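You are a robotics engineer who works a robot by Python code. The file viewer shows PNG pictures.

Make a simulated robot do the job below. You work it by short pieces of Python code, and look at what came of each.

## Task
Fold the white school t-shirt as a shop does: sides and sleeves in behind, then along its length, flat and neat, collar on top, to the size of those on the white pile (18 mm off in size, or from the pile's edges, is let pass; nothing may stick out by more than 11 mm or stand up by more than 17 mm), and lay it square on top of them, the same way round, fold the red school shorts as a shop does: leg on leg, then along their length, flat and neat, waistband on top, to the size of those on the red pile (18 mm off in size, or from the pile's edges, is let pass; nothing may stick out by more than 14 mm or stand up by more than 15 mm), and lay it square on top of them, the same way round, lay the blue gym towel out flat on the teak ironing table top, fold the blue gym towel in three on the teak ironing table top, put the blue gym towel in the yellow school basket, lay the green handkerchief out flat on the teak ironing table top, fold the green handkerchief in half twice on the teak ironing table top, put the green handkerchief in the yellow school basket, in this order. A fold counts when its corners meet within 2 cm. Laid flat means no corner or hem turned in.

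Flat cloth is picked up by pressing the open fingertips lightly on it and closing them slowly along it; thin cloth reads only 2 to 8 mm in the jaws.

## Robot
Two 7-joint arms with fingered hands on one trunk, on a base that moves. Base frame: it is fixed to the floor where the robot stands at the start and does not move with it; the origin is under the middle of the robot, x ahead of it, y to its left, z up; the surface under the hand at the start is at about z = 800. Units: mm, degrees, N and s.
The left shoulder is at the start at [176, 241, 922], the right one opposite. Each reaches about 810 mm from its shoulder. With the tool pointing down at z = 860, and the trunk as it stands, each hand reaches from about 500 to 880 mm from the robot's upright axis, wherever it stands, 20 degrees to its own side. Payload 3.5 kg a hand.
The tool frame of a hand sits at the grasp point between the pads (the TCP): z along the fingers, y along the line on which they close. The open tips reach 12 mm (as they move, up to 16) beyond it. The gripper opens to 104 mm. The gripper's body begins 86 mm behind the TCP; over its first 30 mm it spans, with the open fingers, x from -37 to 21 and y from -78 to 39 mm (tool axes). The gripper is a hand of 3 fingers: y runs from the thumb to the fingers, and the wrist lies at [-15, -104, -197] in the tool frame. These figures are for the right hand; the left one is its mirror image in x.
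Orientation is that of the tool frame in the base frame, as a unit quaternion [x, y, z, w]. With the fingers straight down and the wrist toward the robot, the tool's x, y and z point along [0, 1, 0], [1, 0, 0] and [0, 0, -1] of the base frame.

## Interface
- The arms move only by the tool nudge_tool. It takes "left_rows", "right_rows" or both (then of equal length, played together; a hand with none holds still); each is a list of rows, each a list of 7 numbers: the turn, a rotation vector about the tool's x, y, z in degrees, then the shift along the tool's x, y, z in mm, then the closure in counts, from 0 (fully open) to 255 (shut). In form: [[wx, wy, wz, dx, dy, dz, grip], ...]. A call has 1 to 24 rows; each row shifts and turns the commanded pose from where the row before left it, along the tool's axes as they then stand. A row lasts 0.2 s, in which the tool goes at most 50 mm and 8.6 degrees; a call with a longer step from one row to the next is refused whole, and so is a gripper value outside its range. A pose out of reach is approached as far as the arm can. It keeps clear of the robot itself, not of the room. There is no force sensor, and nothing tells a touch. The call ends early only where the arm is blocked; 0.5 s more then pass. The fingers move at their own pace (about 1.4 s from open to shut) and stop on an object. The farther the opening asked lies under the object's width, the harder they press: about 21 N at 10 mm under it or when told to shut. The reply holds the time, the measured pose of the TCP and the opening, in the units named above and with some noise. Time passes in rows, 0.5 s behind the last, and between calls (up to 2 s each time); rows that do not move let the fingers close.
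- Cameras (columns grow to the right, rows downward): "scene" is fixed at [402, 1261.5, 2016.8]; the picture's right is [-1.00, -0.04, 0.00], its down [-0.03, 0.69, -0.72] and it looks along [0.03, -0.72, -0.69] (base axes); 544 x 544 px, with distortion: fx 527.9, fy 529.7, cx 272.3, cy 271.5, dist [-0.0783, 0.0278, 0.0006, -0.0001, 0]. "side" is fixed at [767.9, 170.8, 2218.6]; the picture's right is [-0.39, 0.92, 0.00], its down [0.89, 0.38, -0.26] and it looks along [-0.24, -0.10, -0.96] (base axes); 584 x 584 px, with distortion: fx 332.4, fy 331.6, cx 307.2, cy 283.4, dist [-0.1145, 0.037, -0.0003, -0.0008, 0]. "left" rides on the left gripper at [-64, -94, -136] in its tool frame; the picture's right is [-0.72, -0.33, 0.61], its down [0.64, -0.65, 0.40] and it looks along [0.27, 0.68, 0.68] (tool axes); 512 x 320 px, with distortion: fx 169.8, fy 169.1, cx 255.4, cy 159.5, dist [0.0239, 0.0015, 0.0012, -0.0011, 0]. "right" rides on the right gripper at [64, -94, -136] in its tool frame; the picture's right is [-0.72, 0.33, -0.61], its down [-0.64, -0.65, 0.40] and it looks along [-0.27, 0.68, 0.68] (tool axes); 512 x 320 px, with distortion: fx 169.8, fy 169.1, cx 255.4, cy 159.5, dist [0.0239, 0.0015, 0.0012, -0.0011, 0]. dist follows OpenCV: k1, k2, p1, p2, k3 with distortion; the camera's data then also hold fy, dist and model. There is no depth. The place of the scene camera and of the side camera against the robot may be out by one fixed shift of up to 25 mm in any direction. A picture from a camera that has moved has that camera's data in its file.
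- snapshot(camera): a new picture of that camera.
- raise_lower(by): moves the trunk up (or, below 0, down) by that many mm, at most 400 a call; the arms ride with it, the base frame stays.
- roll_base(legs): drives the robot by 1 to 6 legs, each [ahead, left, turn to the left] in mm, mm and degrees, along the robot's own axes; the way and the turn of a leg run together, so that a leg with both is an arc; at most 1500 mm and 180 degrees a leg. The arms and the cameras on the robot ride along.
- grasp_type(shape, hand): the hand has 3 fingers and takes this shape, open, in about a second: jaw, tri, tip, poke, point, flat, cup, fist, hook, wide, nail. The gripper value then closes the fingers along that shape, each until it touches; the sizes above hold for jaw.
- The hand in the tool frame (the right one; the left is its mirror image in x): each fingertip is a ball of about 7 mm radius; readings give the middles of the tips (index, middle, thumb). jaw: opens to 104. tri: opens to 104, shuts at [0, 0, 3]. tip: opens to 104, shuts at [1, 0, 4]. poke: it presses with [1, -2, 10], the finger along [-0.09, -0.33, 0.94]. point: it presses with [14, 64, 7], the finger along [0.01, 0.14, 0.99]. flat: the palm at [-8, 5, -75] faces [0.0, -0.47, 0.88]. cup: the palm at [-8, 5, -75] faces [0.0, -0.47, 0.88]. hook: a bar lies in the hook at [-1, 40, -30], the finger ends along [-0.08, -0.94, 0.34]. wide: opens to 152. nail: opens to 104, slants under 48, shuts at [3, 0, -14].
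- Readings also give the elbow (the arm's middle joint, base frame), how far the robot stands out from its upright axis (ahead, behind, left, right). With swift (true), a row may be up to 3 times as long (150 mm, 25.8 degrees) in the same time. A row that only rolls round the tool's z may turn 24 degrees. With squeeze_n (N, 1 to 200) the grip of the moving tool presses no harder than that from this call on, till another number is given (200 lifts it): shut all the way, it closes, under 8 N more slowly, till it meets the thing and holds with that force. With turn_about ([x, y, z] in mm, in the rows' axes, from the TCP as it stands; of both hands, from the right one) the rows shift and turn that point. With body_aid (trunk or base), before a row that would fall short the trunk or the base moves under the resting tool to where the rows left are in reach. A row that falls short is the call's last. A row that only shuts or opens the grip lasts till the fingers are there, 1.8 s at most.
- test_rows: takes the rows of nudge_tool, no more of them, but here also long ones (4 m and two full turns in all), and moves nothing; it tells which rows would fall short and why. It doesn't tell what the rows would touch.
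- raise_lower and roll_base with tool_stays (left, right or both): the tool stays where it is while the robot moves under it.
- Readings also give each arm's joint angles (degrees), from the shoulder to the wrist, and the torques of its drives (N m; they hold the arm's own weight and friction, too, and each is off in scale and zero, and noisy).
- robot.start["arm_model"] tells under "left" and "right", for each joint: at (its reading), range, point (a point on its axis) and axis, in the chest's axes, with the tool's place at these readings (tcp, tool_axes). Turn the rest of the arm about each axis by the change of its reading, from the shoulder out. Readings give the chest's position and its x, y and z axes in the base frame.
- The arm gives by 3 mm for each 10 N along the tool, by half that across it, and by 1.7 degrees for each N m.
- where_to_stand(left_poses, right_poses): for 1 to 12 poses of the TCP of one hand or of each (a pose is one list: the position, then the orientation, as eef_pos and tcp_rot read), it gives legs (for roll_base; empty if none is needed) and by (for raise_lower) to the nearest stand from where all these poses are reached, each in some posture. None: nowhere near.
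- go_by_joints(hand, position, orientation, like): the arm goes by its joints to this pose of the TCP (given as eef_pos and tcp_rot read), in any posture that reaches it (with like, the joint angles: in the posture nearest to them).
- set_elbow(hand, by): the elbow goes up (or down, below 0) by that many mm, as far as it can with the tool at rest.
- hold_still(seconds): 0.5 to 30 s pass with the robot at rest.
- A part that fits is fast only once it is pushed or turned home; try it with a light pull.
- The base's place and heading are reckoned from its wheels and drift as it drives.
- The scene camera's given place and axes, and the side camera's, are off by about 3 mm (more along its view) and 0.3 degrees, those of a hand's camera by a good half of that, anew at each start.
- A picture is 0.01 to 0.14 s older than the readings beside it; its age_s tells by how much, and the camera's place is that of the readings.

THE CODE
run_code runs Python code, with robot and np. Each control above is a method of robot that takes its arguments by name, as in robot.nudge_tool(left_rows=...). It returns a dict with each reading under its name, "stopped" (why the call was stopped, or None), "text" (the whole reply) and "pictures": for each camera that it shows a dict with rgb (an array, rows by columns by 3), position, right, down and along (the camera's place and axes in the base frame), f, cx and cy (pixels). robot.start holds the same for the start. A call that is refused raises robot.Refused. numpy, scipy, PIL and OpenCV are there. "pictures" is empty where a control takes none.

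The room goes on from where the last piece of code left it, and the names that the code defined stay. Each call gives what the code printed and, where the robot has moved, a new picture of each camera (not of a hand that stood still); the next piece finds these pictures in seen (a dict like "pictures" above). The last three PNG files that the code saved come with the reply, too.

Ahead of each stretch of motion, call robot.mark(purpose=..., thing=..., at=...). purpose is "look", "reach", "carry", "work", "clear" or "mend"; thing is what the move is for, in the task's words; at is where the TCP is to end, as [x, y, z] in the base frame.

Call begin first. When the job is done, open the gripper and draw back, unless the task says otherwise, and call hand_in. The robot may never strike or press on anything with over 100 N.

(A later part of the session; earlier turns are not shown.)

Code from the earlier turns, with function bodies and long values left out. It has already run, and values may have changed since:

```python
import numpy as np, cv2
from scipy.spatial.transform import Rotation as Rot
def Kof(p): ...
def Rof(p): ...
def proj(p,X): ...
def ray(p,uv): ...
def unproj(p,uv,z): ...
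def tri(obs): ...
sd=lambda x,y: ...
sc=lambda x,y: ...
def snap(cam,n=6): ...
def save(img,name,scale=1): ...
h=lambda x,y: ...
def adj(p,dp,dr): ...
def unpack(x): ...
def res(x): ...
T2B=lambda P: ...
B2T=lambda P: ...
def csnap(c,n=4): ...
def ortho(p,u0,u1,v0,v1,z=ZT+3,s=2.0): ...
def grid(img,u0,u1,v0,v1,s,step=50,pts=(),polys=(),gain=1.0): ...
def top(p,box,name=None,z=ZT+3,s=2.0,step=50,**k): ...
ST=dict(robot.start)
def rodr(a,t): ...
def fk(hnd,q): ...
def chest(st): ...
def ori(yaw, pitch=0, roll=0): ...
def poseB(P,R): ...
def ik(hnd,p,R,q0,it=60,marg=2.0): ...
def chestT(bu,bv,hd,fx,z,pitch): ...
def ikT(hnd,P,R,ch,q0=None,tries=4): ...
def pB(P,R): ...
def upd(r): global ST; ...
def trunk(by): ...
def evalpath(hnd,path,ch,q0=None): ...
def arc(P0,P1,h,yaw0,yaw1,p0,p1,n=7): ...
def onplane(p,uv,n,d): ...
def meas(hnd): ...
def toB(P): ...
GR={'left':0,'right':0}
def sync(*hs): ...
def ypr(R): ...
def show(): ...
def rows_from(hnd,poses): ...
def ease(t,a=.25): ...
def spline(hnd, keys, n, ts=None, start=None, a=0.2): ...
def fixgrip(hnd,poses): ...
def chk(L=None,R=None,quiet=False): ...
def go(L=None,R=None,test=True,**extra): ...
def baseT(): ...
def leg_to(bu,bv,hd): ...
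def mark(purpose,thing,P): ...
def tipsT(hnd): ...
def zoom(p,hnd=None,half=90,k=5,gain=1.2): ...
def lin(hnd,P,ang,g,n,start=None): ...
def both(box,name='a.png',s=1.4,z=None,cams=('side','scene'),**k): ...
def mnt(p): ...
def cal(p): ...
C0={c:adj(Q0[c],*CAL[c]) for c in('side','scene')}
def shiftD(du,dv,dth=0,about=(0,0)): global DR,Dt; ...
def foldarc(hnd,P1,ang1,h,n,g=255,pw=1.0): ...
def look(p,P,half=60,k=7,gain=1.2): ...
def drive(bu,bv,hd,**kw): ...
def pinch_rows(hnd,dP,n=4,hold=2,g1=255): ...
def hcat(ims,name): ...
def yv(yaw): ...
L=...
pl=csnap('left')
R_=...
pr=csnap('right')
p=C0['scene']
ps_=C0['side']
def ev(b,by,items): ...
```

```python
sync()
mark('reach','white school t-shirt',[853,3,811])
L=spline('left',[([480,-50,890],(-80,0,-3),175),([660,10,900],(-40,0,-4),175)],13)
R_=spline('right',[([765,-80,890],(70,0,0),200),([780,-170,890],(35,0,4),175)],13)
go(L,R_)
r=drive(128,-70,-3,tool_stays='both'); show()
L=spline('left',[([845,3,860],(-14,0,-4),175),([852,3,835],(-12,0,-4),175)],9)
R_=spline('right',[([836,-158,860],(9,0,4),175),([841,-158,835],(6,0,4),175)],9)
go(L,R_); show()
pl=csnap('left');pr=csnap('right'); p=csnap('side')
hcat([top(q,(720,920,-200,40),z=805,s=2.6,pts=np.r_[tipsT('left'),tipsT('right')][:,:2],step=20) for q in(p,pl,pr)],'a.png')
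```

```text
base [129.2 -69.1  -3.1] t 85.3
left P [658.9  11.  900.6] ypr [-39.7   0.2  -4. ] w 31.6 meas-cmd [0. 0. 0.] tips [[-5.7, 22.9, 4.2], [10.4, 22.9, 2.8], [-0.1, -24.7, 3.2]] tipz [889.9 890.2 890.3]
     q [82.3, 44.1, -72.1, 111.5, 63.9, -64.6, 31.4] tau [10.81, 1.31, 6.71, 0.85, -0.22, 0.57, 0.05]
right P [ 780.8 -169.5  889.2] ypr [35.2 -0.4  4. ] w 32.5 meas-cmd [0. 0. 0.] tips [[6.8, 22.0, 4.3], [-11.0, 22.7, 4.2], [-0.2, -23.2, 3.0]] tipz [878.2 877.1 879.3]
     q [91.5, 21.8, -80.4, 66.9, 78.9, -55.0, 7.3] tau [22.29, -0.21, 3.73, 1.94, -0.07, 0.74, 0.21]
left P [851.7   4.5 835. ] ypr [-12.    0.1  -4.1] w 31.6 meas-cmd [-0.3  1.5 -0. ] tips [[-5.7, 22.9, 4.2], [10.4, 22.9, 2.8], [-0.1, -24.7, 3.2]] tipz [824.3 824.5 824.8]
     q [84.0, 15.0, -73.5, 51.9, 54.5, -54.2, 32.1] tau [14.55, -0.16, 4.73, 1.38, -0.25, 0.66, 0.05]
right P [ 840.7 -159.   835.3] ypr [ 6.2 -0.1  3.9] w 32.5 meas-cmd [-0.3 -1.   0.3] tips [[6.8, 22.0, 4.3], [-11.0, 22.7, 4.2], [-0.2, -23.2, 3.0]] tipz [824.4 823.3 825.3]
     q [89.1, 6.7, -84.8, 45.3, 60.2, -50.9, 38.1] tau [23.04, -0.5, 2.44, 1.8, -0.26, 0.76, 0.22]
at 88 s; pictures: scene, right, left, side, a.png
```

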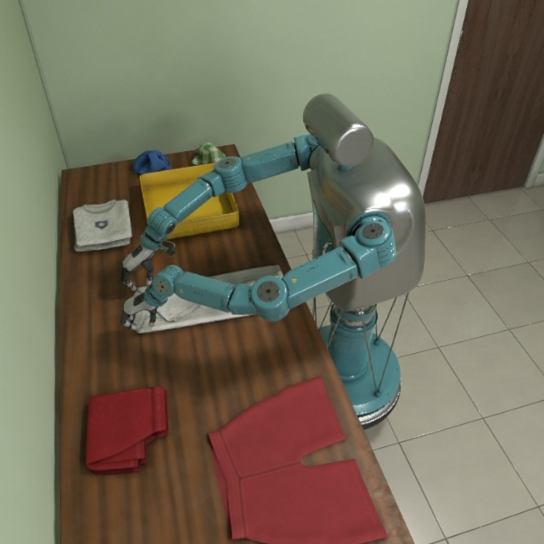

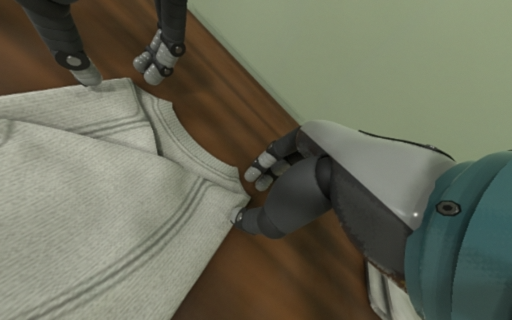

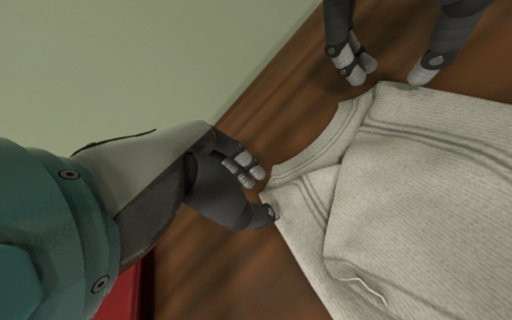

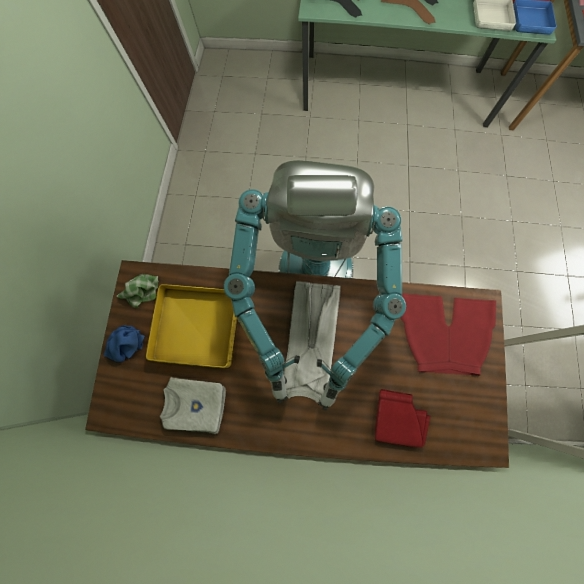

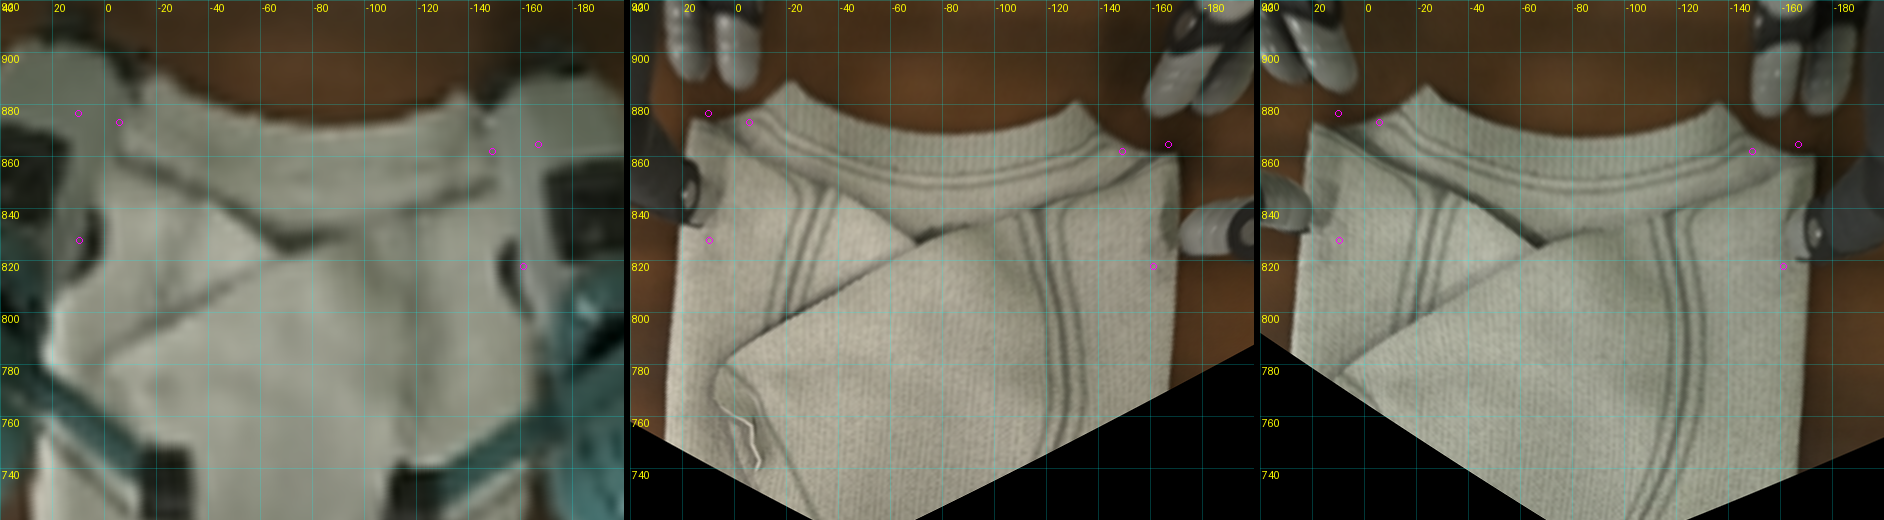

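```python
L=spline('left',[([848,-2,825],(-12,0,-3),175),([848,-2,810],(-12,0,-3),175)],4)
R_=spline('right',[([837,-152,825],(6,0,3),175),([837,-152,810],(6,0,3),175)],4)
go(L,R_); show()
mark('work','white school t-shirt',[833,1,810])
go(pinch_rows('left',-yv(-12)*15,n=6,hold=3),pinch_rows('right',-yv(6)*15,n=6,hold=3)); show()
pl=csnap('left');pr=csnap('right'); hcat([zoom(pl,half=150,k=3),zoom(pr,half=150,k=3)],'b.png')
ps=both((350,950,-300,150),s=1.8,pts=[meas('left')[0][:2],meas('right')[0][:2]],z=805)
```

```text
left P [847.3  -3.1 814.1] ypr [-12.    0.2  -3.2] w 31.9 meas-cmd [-0.7 -1.1  4.1] tips [[-5.7, 22.9, 4.2], [10.4, 22.9, 2.8], [-0.1, -24.7, 3.2]] tipz [803.3 803.8 803.8]
     q [82.2, 13.7, -74.2, 51.0, 52.1, -52.6, 33.6] tau [11.05, 0.55, 3.47, 1.27, -0.03, 0.13, -0.02]
right P [ 837.4 -152.6  814.9] ypr [ 6.2 -0.1  2.9] w 32.8 meas-cmd [ 0.4 -0.6  4.9] tips [[6.8, 22.0, 4.3], [-11.0, 22.7, 4.2], [-0.9, -24.0, 1.8]] tipz [803.9 803.1 806.1]
     q [87.1, 4.6, -85.5, 42.8, 58.1, -49.2, 38.7] tau [17.78, -1.96, 1.51, 1.26, 0.07, 0.02, 0.07]
left P [833.2   1.6 812.9] ypr [-12.    0.1  -2.8] w 7.1 meas-cmd [-0.1  0.5  2.9] tips [[-7.5, 8.9, 2.8], [10.3, 7.5, 1.7], [-1.5, -3.8, 0.1]] tipz [803.5 803.7 805.9]
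     q [81.1, 17.0, -74.7, 58.2, 49.8, -54.6, 37.5] tau [10.68, 0.97, 3.62, 0.87, -0.01, -0.23, 0.02]
right P [ 823.6 -152.7  814.1] ypr [6.4 0.3 3.2] w 7.6 meas-cmd [1.5 0.9 4.1] tips [[7.4, 9.5, 3.6], [-11.7, 11.4, 4.0], [1.4, -5.7, 0.9]] tipz [804.  802.5 806.3]
     q [87.8, 8.9, -88.7, 52.0, 56.5, -50.2, 45.6] tau [17.78, -0.49, 1.67, 1.2, 0.03, -0.41, 0.03]
at 92 s; pictures: scene, right, left, side, b.png, a.png
```

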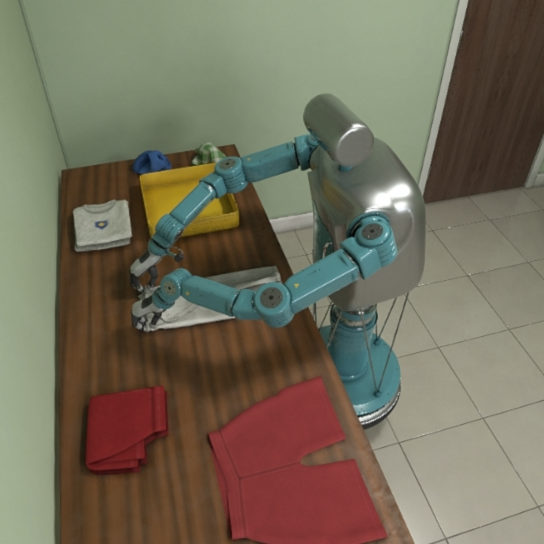

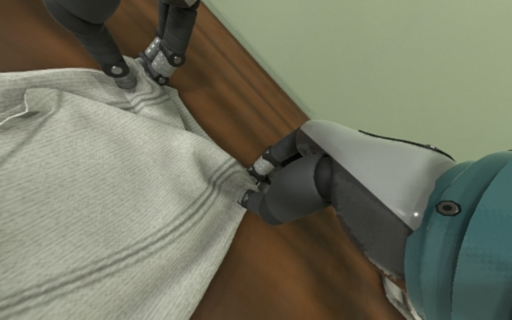

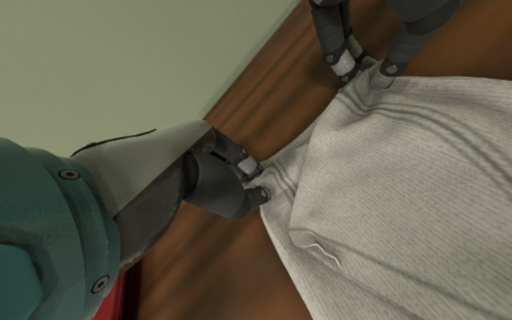

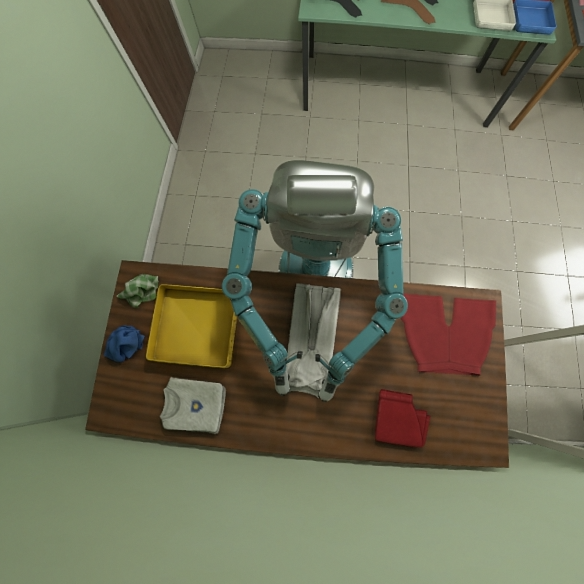

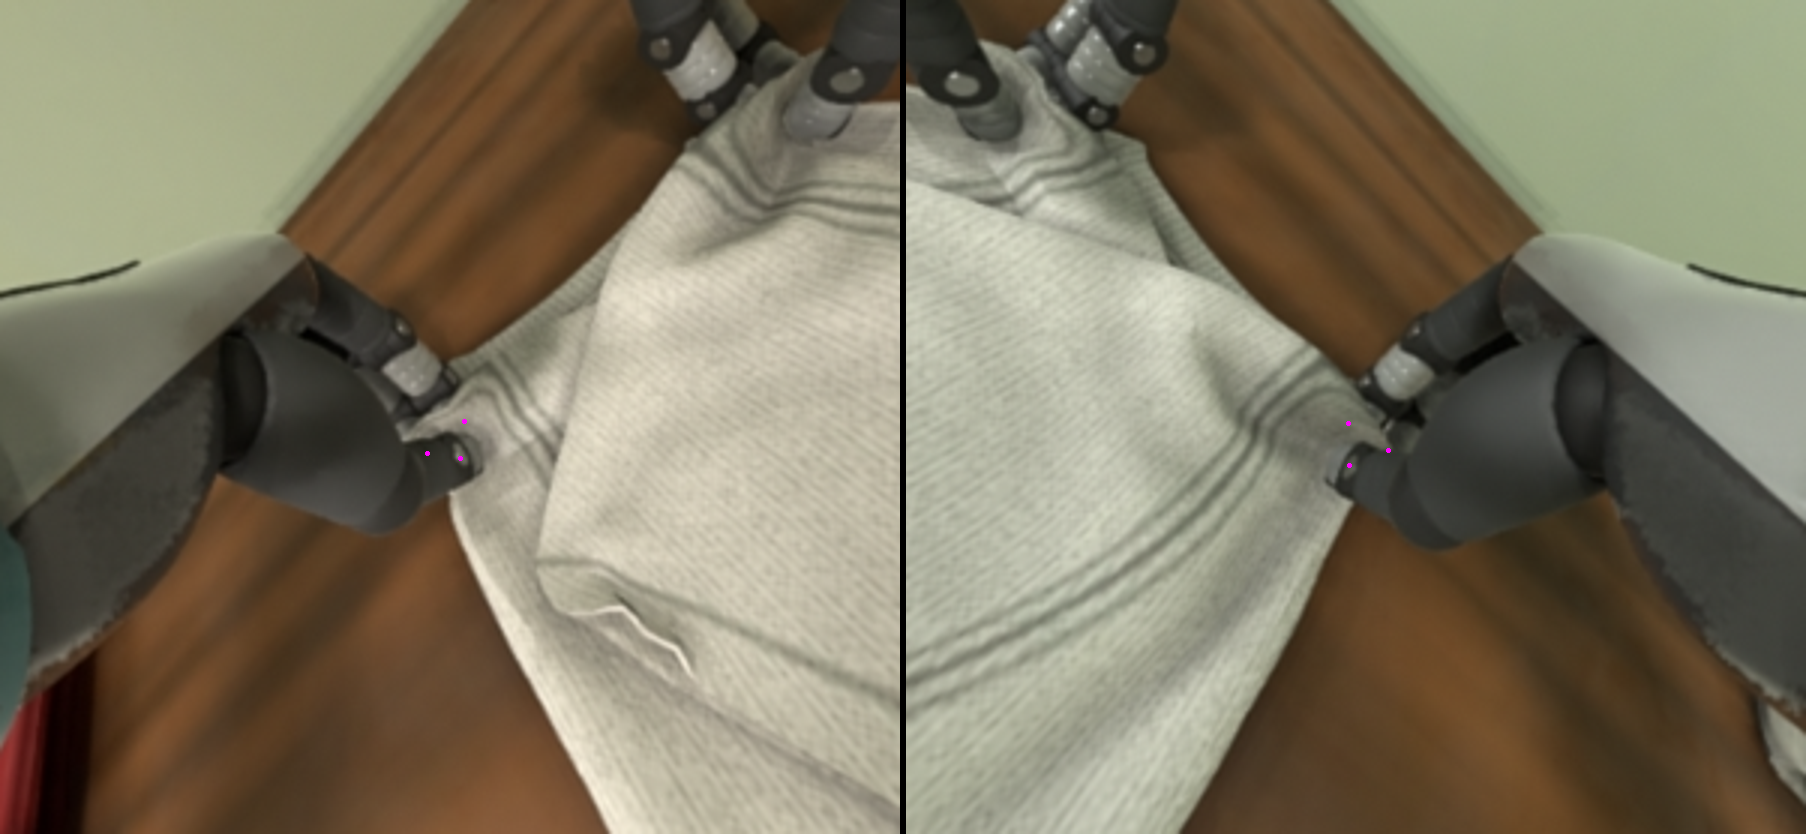

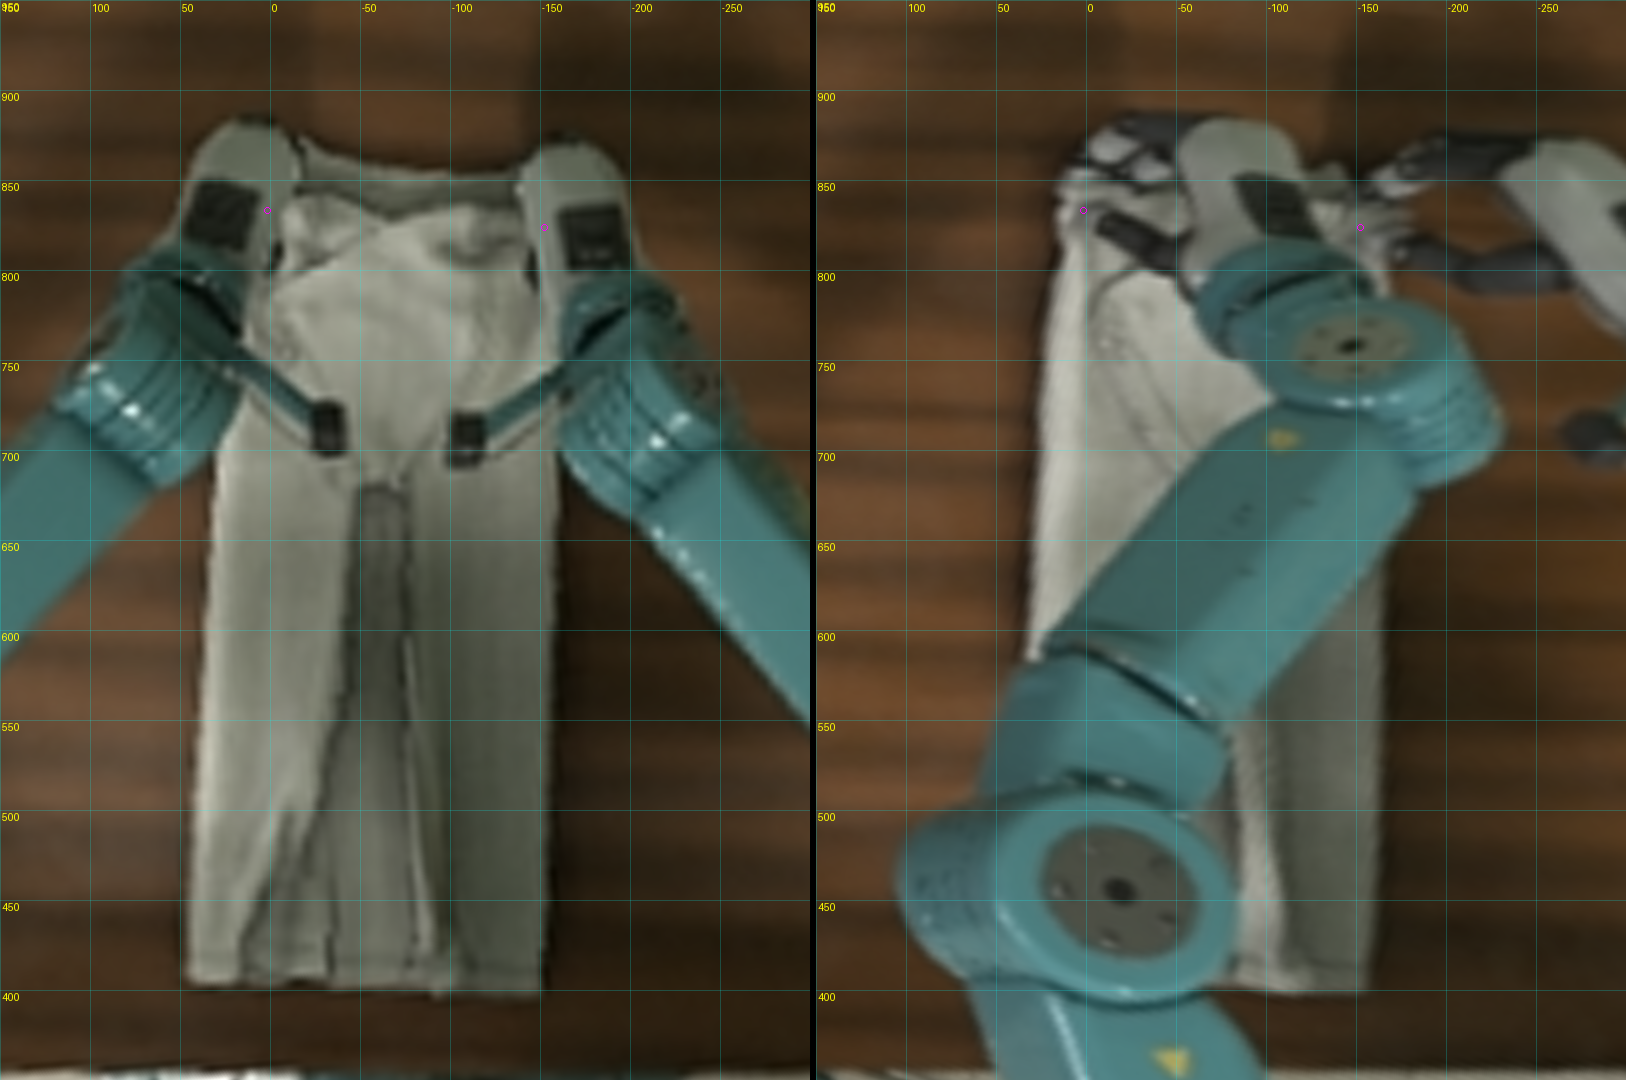

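```python
def testat(b,Lk=None,Rk=None,full=False):
    u,v,h0=baseT(); Rz=Rot.from_euler('z',h0-b[2],degrees=True).as_matrix(); kw={}
    for hn,K in(('left',Lk),('right',Rk)):
        if K: kw[hn+'_rows']=rows_from(hn,[(Rz@(np.array(k[0],float)-[b[0],b[1],0])+[u,v,0],Rz@(ori(*k[1]) if len(np.shape(k[1]))==1 else k[1]),GR[hn]) for k in K])
    try: t=robot.test_rows(**kw)['text']
    except robot.Refused as e: return 'refused '+str(e)
    return t if full else ' || '.join(l[:150] for l in t.split('\n') if 'fingertips' not in l)
Lk=[([640,12,935],(-12,12,-3)),([443,21,832],(-12,20,-3)),([430,50,816],(-70,0,0)),([360,45,808],(-70,20,0)),([349,19,802],(-70,60,0)),([450,19,1085],(-60,30,0))]
Rk=[([632,-142,935],(6,12,3)),([435,-132,832],(6,20,3)),([415,-100,816],(-45,0,0)),([365,-110,808],(-45,20,0)),([349,-126,802],(-45,60,0)),([450,-126,1085],(-40,40,0))]
for b in [(-100,-50,-3),(-120,0,-15),(-140,60,-25),(-140,130,-25),(-140,130,-35),(-170,200,-35),(-120,200,-45),(-120,280,-45)]:
    print(b,testat(b,Lk[1:],Rk[1:]))
```

```text
(-100, -50, -3) every row is in reach
(-120, 0, -15) every row is in reach
(-140, 60, -25) every row is in reach
(-140, 130, -25) every row is in reach
(-140, 130, -35) every row is in reach
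(-170, 200, -35) every row is in reach
(-120, 200, -45) right hand would fall short: row 2 (row 2: joint 2 at its end (1 is at the shoulder); short by 3.0 mm and 3.0 degrees; another posture of the arm reac
(-120, 280, -45) every row is in reach
at 92 s; pictures: scene, side
```

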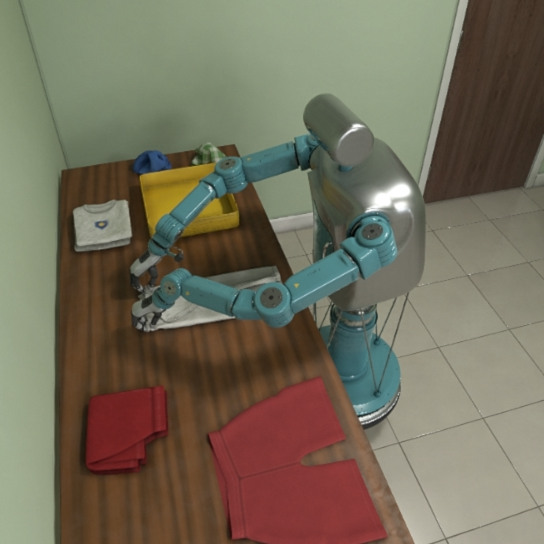

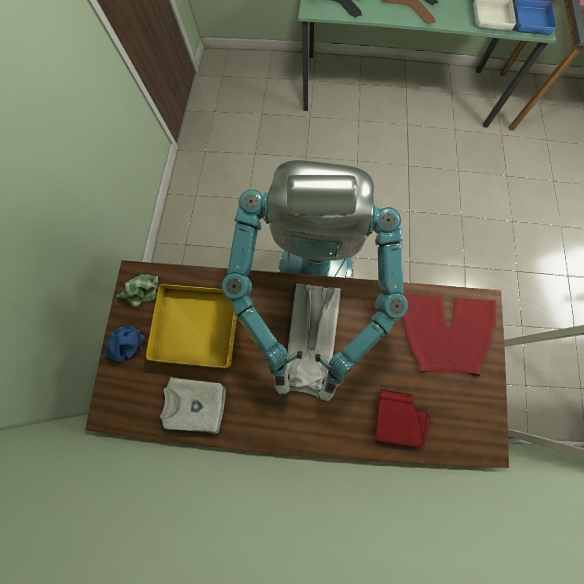

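```python
mark('work','white school t-shirt',[443,21,832])
L=spline('left',[([822,2,860],(-12,3,-3),255),([765,5,915],(-12,10,-3),255)],9)
R_=spline('right',[([812,-152,860],(6,3,3),255),([756,-149,915],(6,10,3),255)],9)
go(L,R_); show()
pl=csnap('left');pr=csnap('right'); hcat([zoom(pl,half=150,k=3),zoom(pr,half=150,k=3)],'b.png')
ok=min(ST['left_width'],ST['right_width'])>2.5
if ok:
    r=upd(robot.roll_base(legs=[[-230,0,0]])); sync(); print(baseT()); show()
    ps=both((350,950,-300,150),s=1.8,pts=[meas('left')[0][:2],meas('right')[0][:2]],z=805)
```

```text
left P [763.5   3.8 915.7] ypr [-12.1  10.3  -2.8] w 6.8 meas-cmd [-1.5 -1.2  0.7] tips [[-7.5, 8.9, 2.8], [10.4, 7.3, 1.8], [-1.5, -3.8, 0.1]] tipz [907.9 907.7 908. ]
     q [83.4, 33.3, -73.1, 98.6, 38.8, -68.8, 58.5] tau [12.1, 1.8, 6.54, 0.84, -0.66, 0.39, 0.05]
right P [ 756.9 -149.9  915.1] ypr [ 6.2 10.   3. ] w 5.4 meas-cmd [ 0.9 -0.9  0.1] tips [[7.9, 11.4, 4.2], [-11.0, 10.0, 4.1], [2.7, -5.5, 1.9]] tipz [906.3 905.2 905.4]
     q [94.5, 25.0, -88.0, 93.4, 42.0, -65.7, 70.0] tau [20.77, -0.73, 4.31, 0.48, -0.44, 0.26, 0.07]
(np.float64(-98.81153265891034), np.float64(-55.64691101024333), np.float64(-3.299999999999999))
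left P [537.7  15.  916.9] ypr [-12.3  10.5  -2.9] w 6.8 meas-cmd [0. 0. 0.] tips [[-7.5, 8.9, 2.8], [10.4, 7.3, 1.8], [-1.5, -3.8, 0.1]] tipz [909.1 908.9 909.2]
     q [83.3, 33.4, -73.1, 98.6, 38.8, -68.7, 58.5] tau [12.49, 1.64, 6.98, 0.84, -0.62, 0.29, 0.03]
right P [ 530.1 -139.4  915.3] ypr [ 6.  10.1  3. ] w 5.4 meas-cmd [0. 0. 0.] tips [[7.8, 9.8, 4.4], [-11.0, 10.0, 4.1], [2.7, -5.5, 1.9]] tipz [906.1 905.4 905.6]
     q [94.5, 24.9, -88.0, 93.4, 42.0, -65.7, 70.0] tau [20.12, -0.13, 4.33, 0.52, -0.49, 0.17, 0.13]
at 97 s; pictures: scene, right, left, side, b.png, a.png
```

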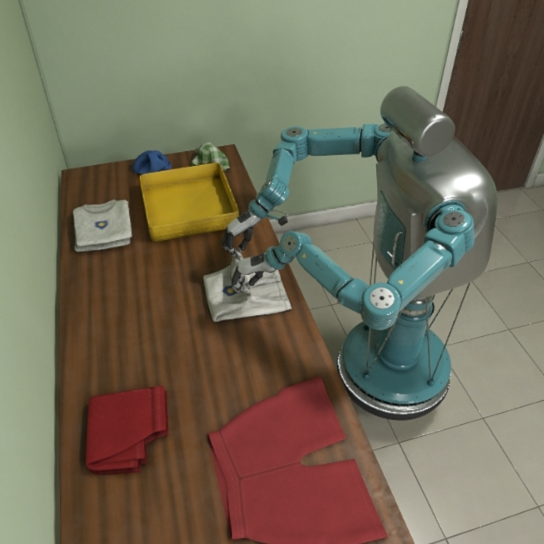

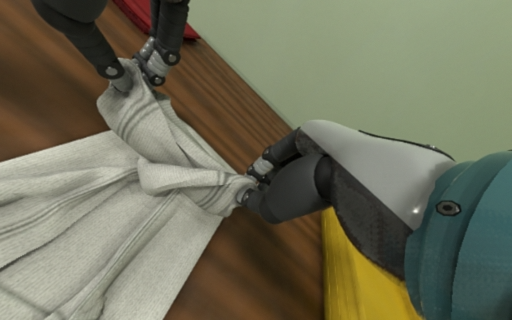

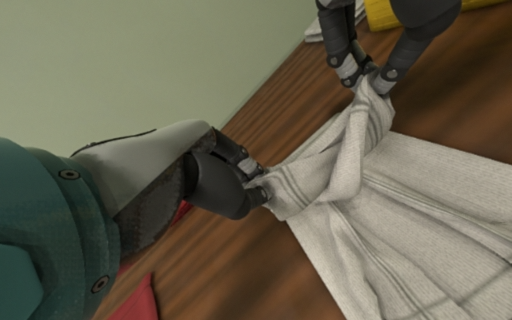

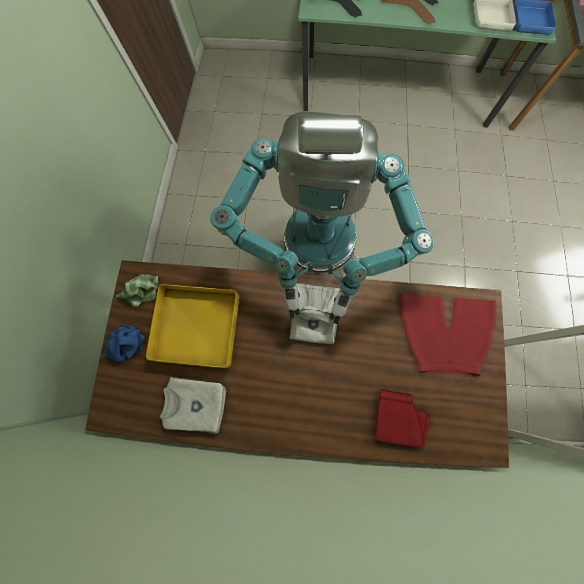

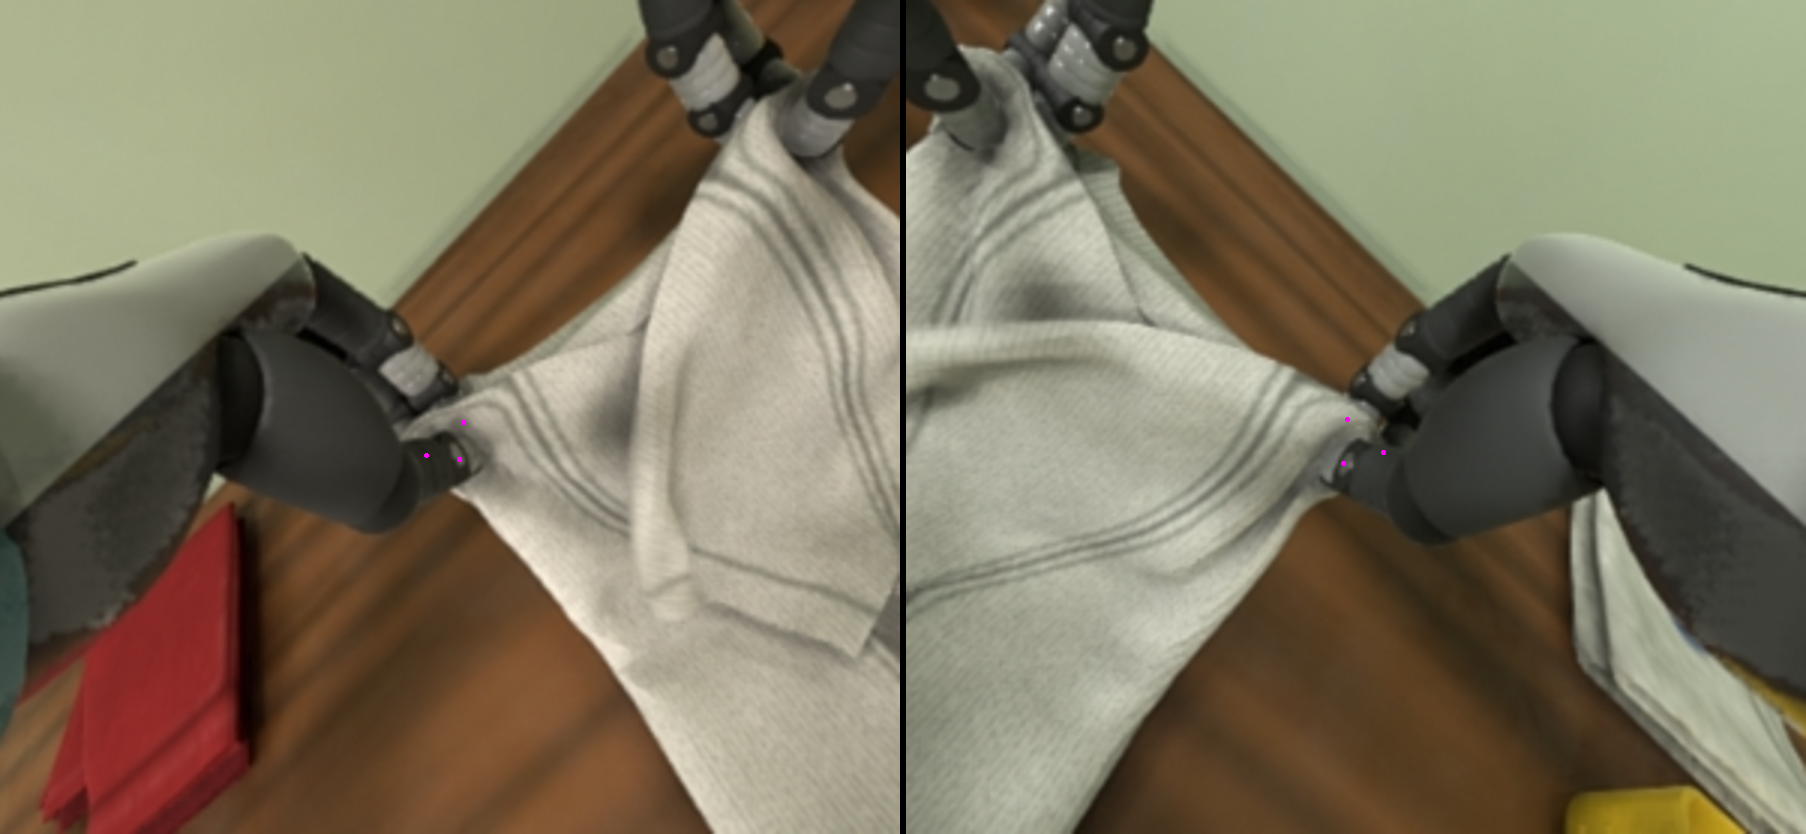

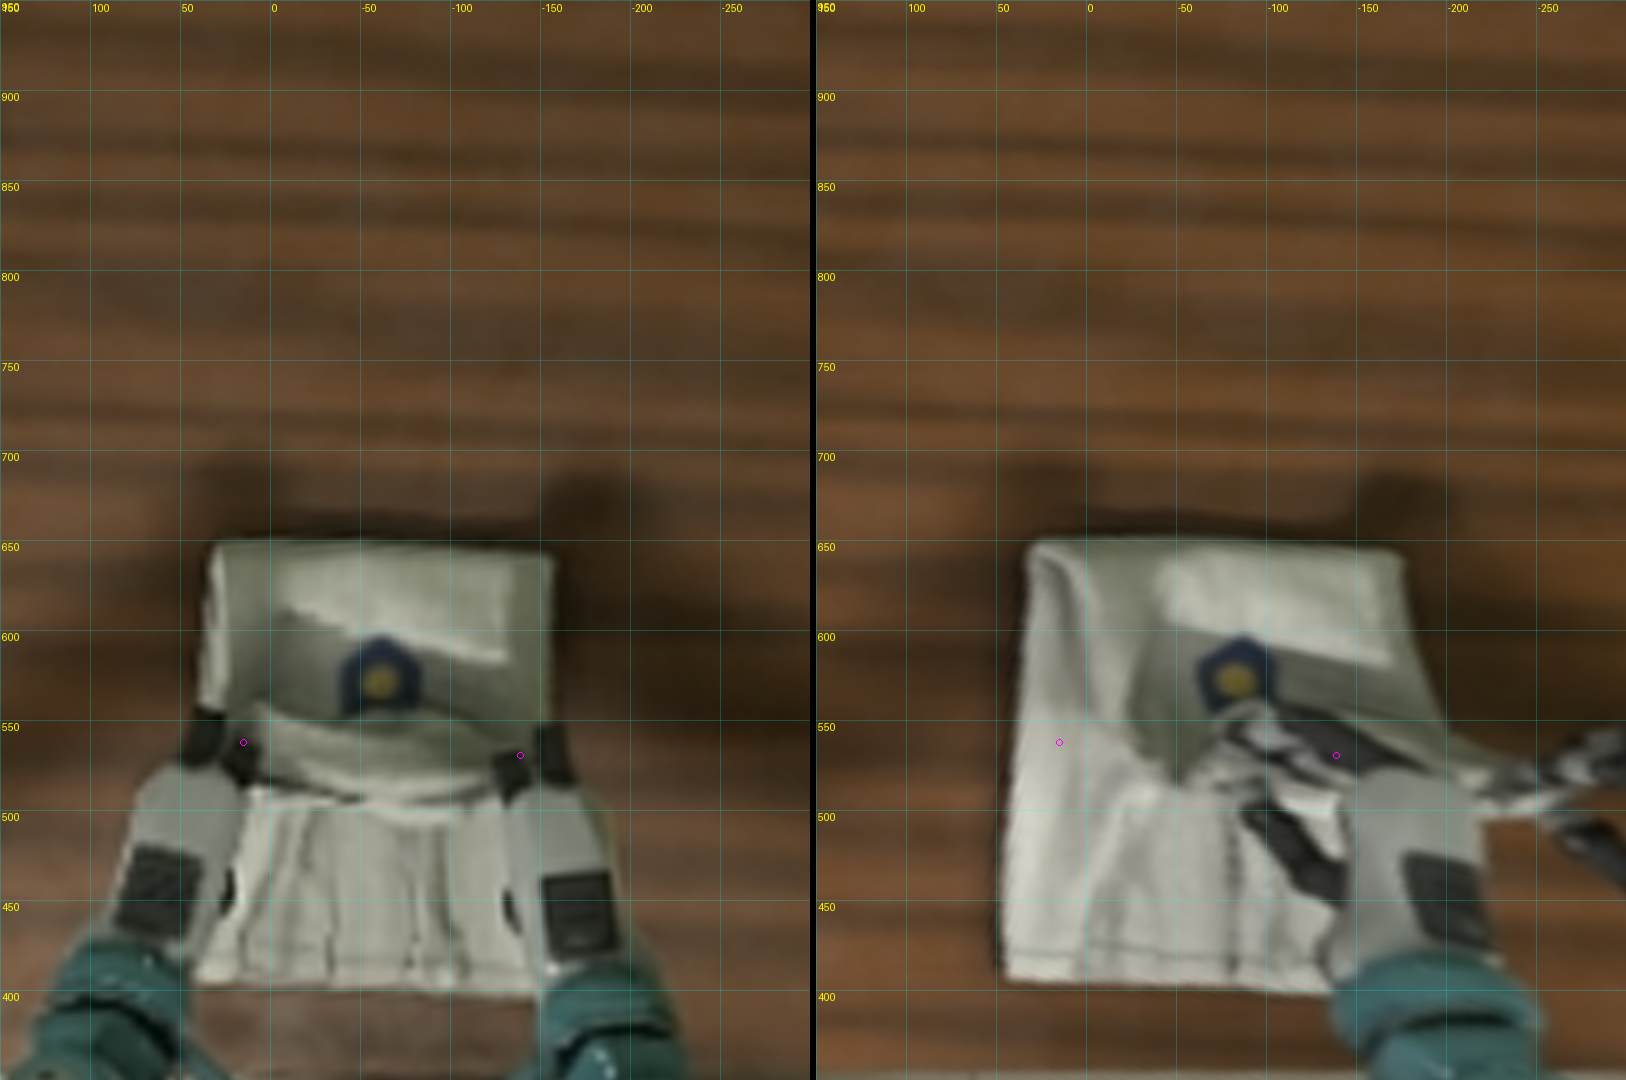

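```python
L=spline('left',[([490,18,880],(-12,16,-3),255),([452,21,838],(-12,20,-3),255)],9)
R_=spline('right',[([482,-136,880],(6,16,3),255),([444,-133,838],(6,20,3),255)],9)
go(L,R_); show()
pl=csnap('left');pr=csnap('right'); hcat([zoom(pl,half=150,k=3),zoom(pr,half=150,k=3)],'b.png')
hcat([top(q,(330,560,-200,90),z=803,s=3,step=20) for q in(pl,pr)],'c.png')
ps=both((330,700,-220,110),s=2.6,pts=[meas('left')[0][:2],meas('right')[0][:2]],z=810,step=20)
```

```text
left P [454.4  21.7 835.7] ypr [-12.1  19.8  -3. ] w 6.7 meas-cmd [ 2.4  0.7 -2.3] tips [[-7.5, 8.9, 2.8], [10.4, 7.3, 1.8], [-1.5, -3.8, 0.1]] tipz [829.5 828.9 827.4]
     q [66.1, 41.6, -79.0, 119.8, 7.4, -69.7, 77.8] tau [8.69, 2.64, 6.14, 1.94, -0.66, 0.16, 0.09]
right P [ 444.4 -133.4  839. ] ypr [ 6.  19.7  2.6] w 5.4 meas-cmd [ 0.4 -0.4  1. ] tips [[6.8, 10.8, 4.5], [-11.0, 10.0, 4.1], [2.7, -5.5, 1.9]] tipz [831.7 831.  828.5]
     q [80.8, 30.4, -95.4, 115.1, 9.9, -74.4, 90.8] tau [16.91, -0.31, 3.66, 2.0, -0.49, -0.1, 0.07]
at 99 s; pictures: scene, right, left, side, b.png, c.png, a.png
```

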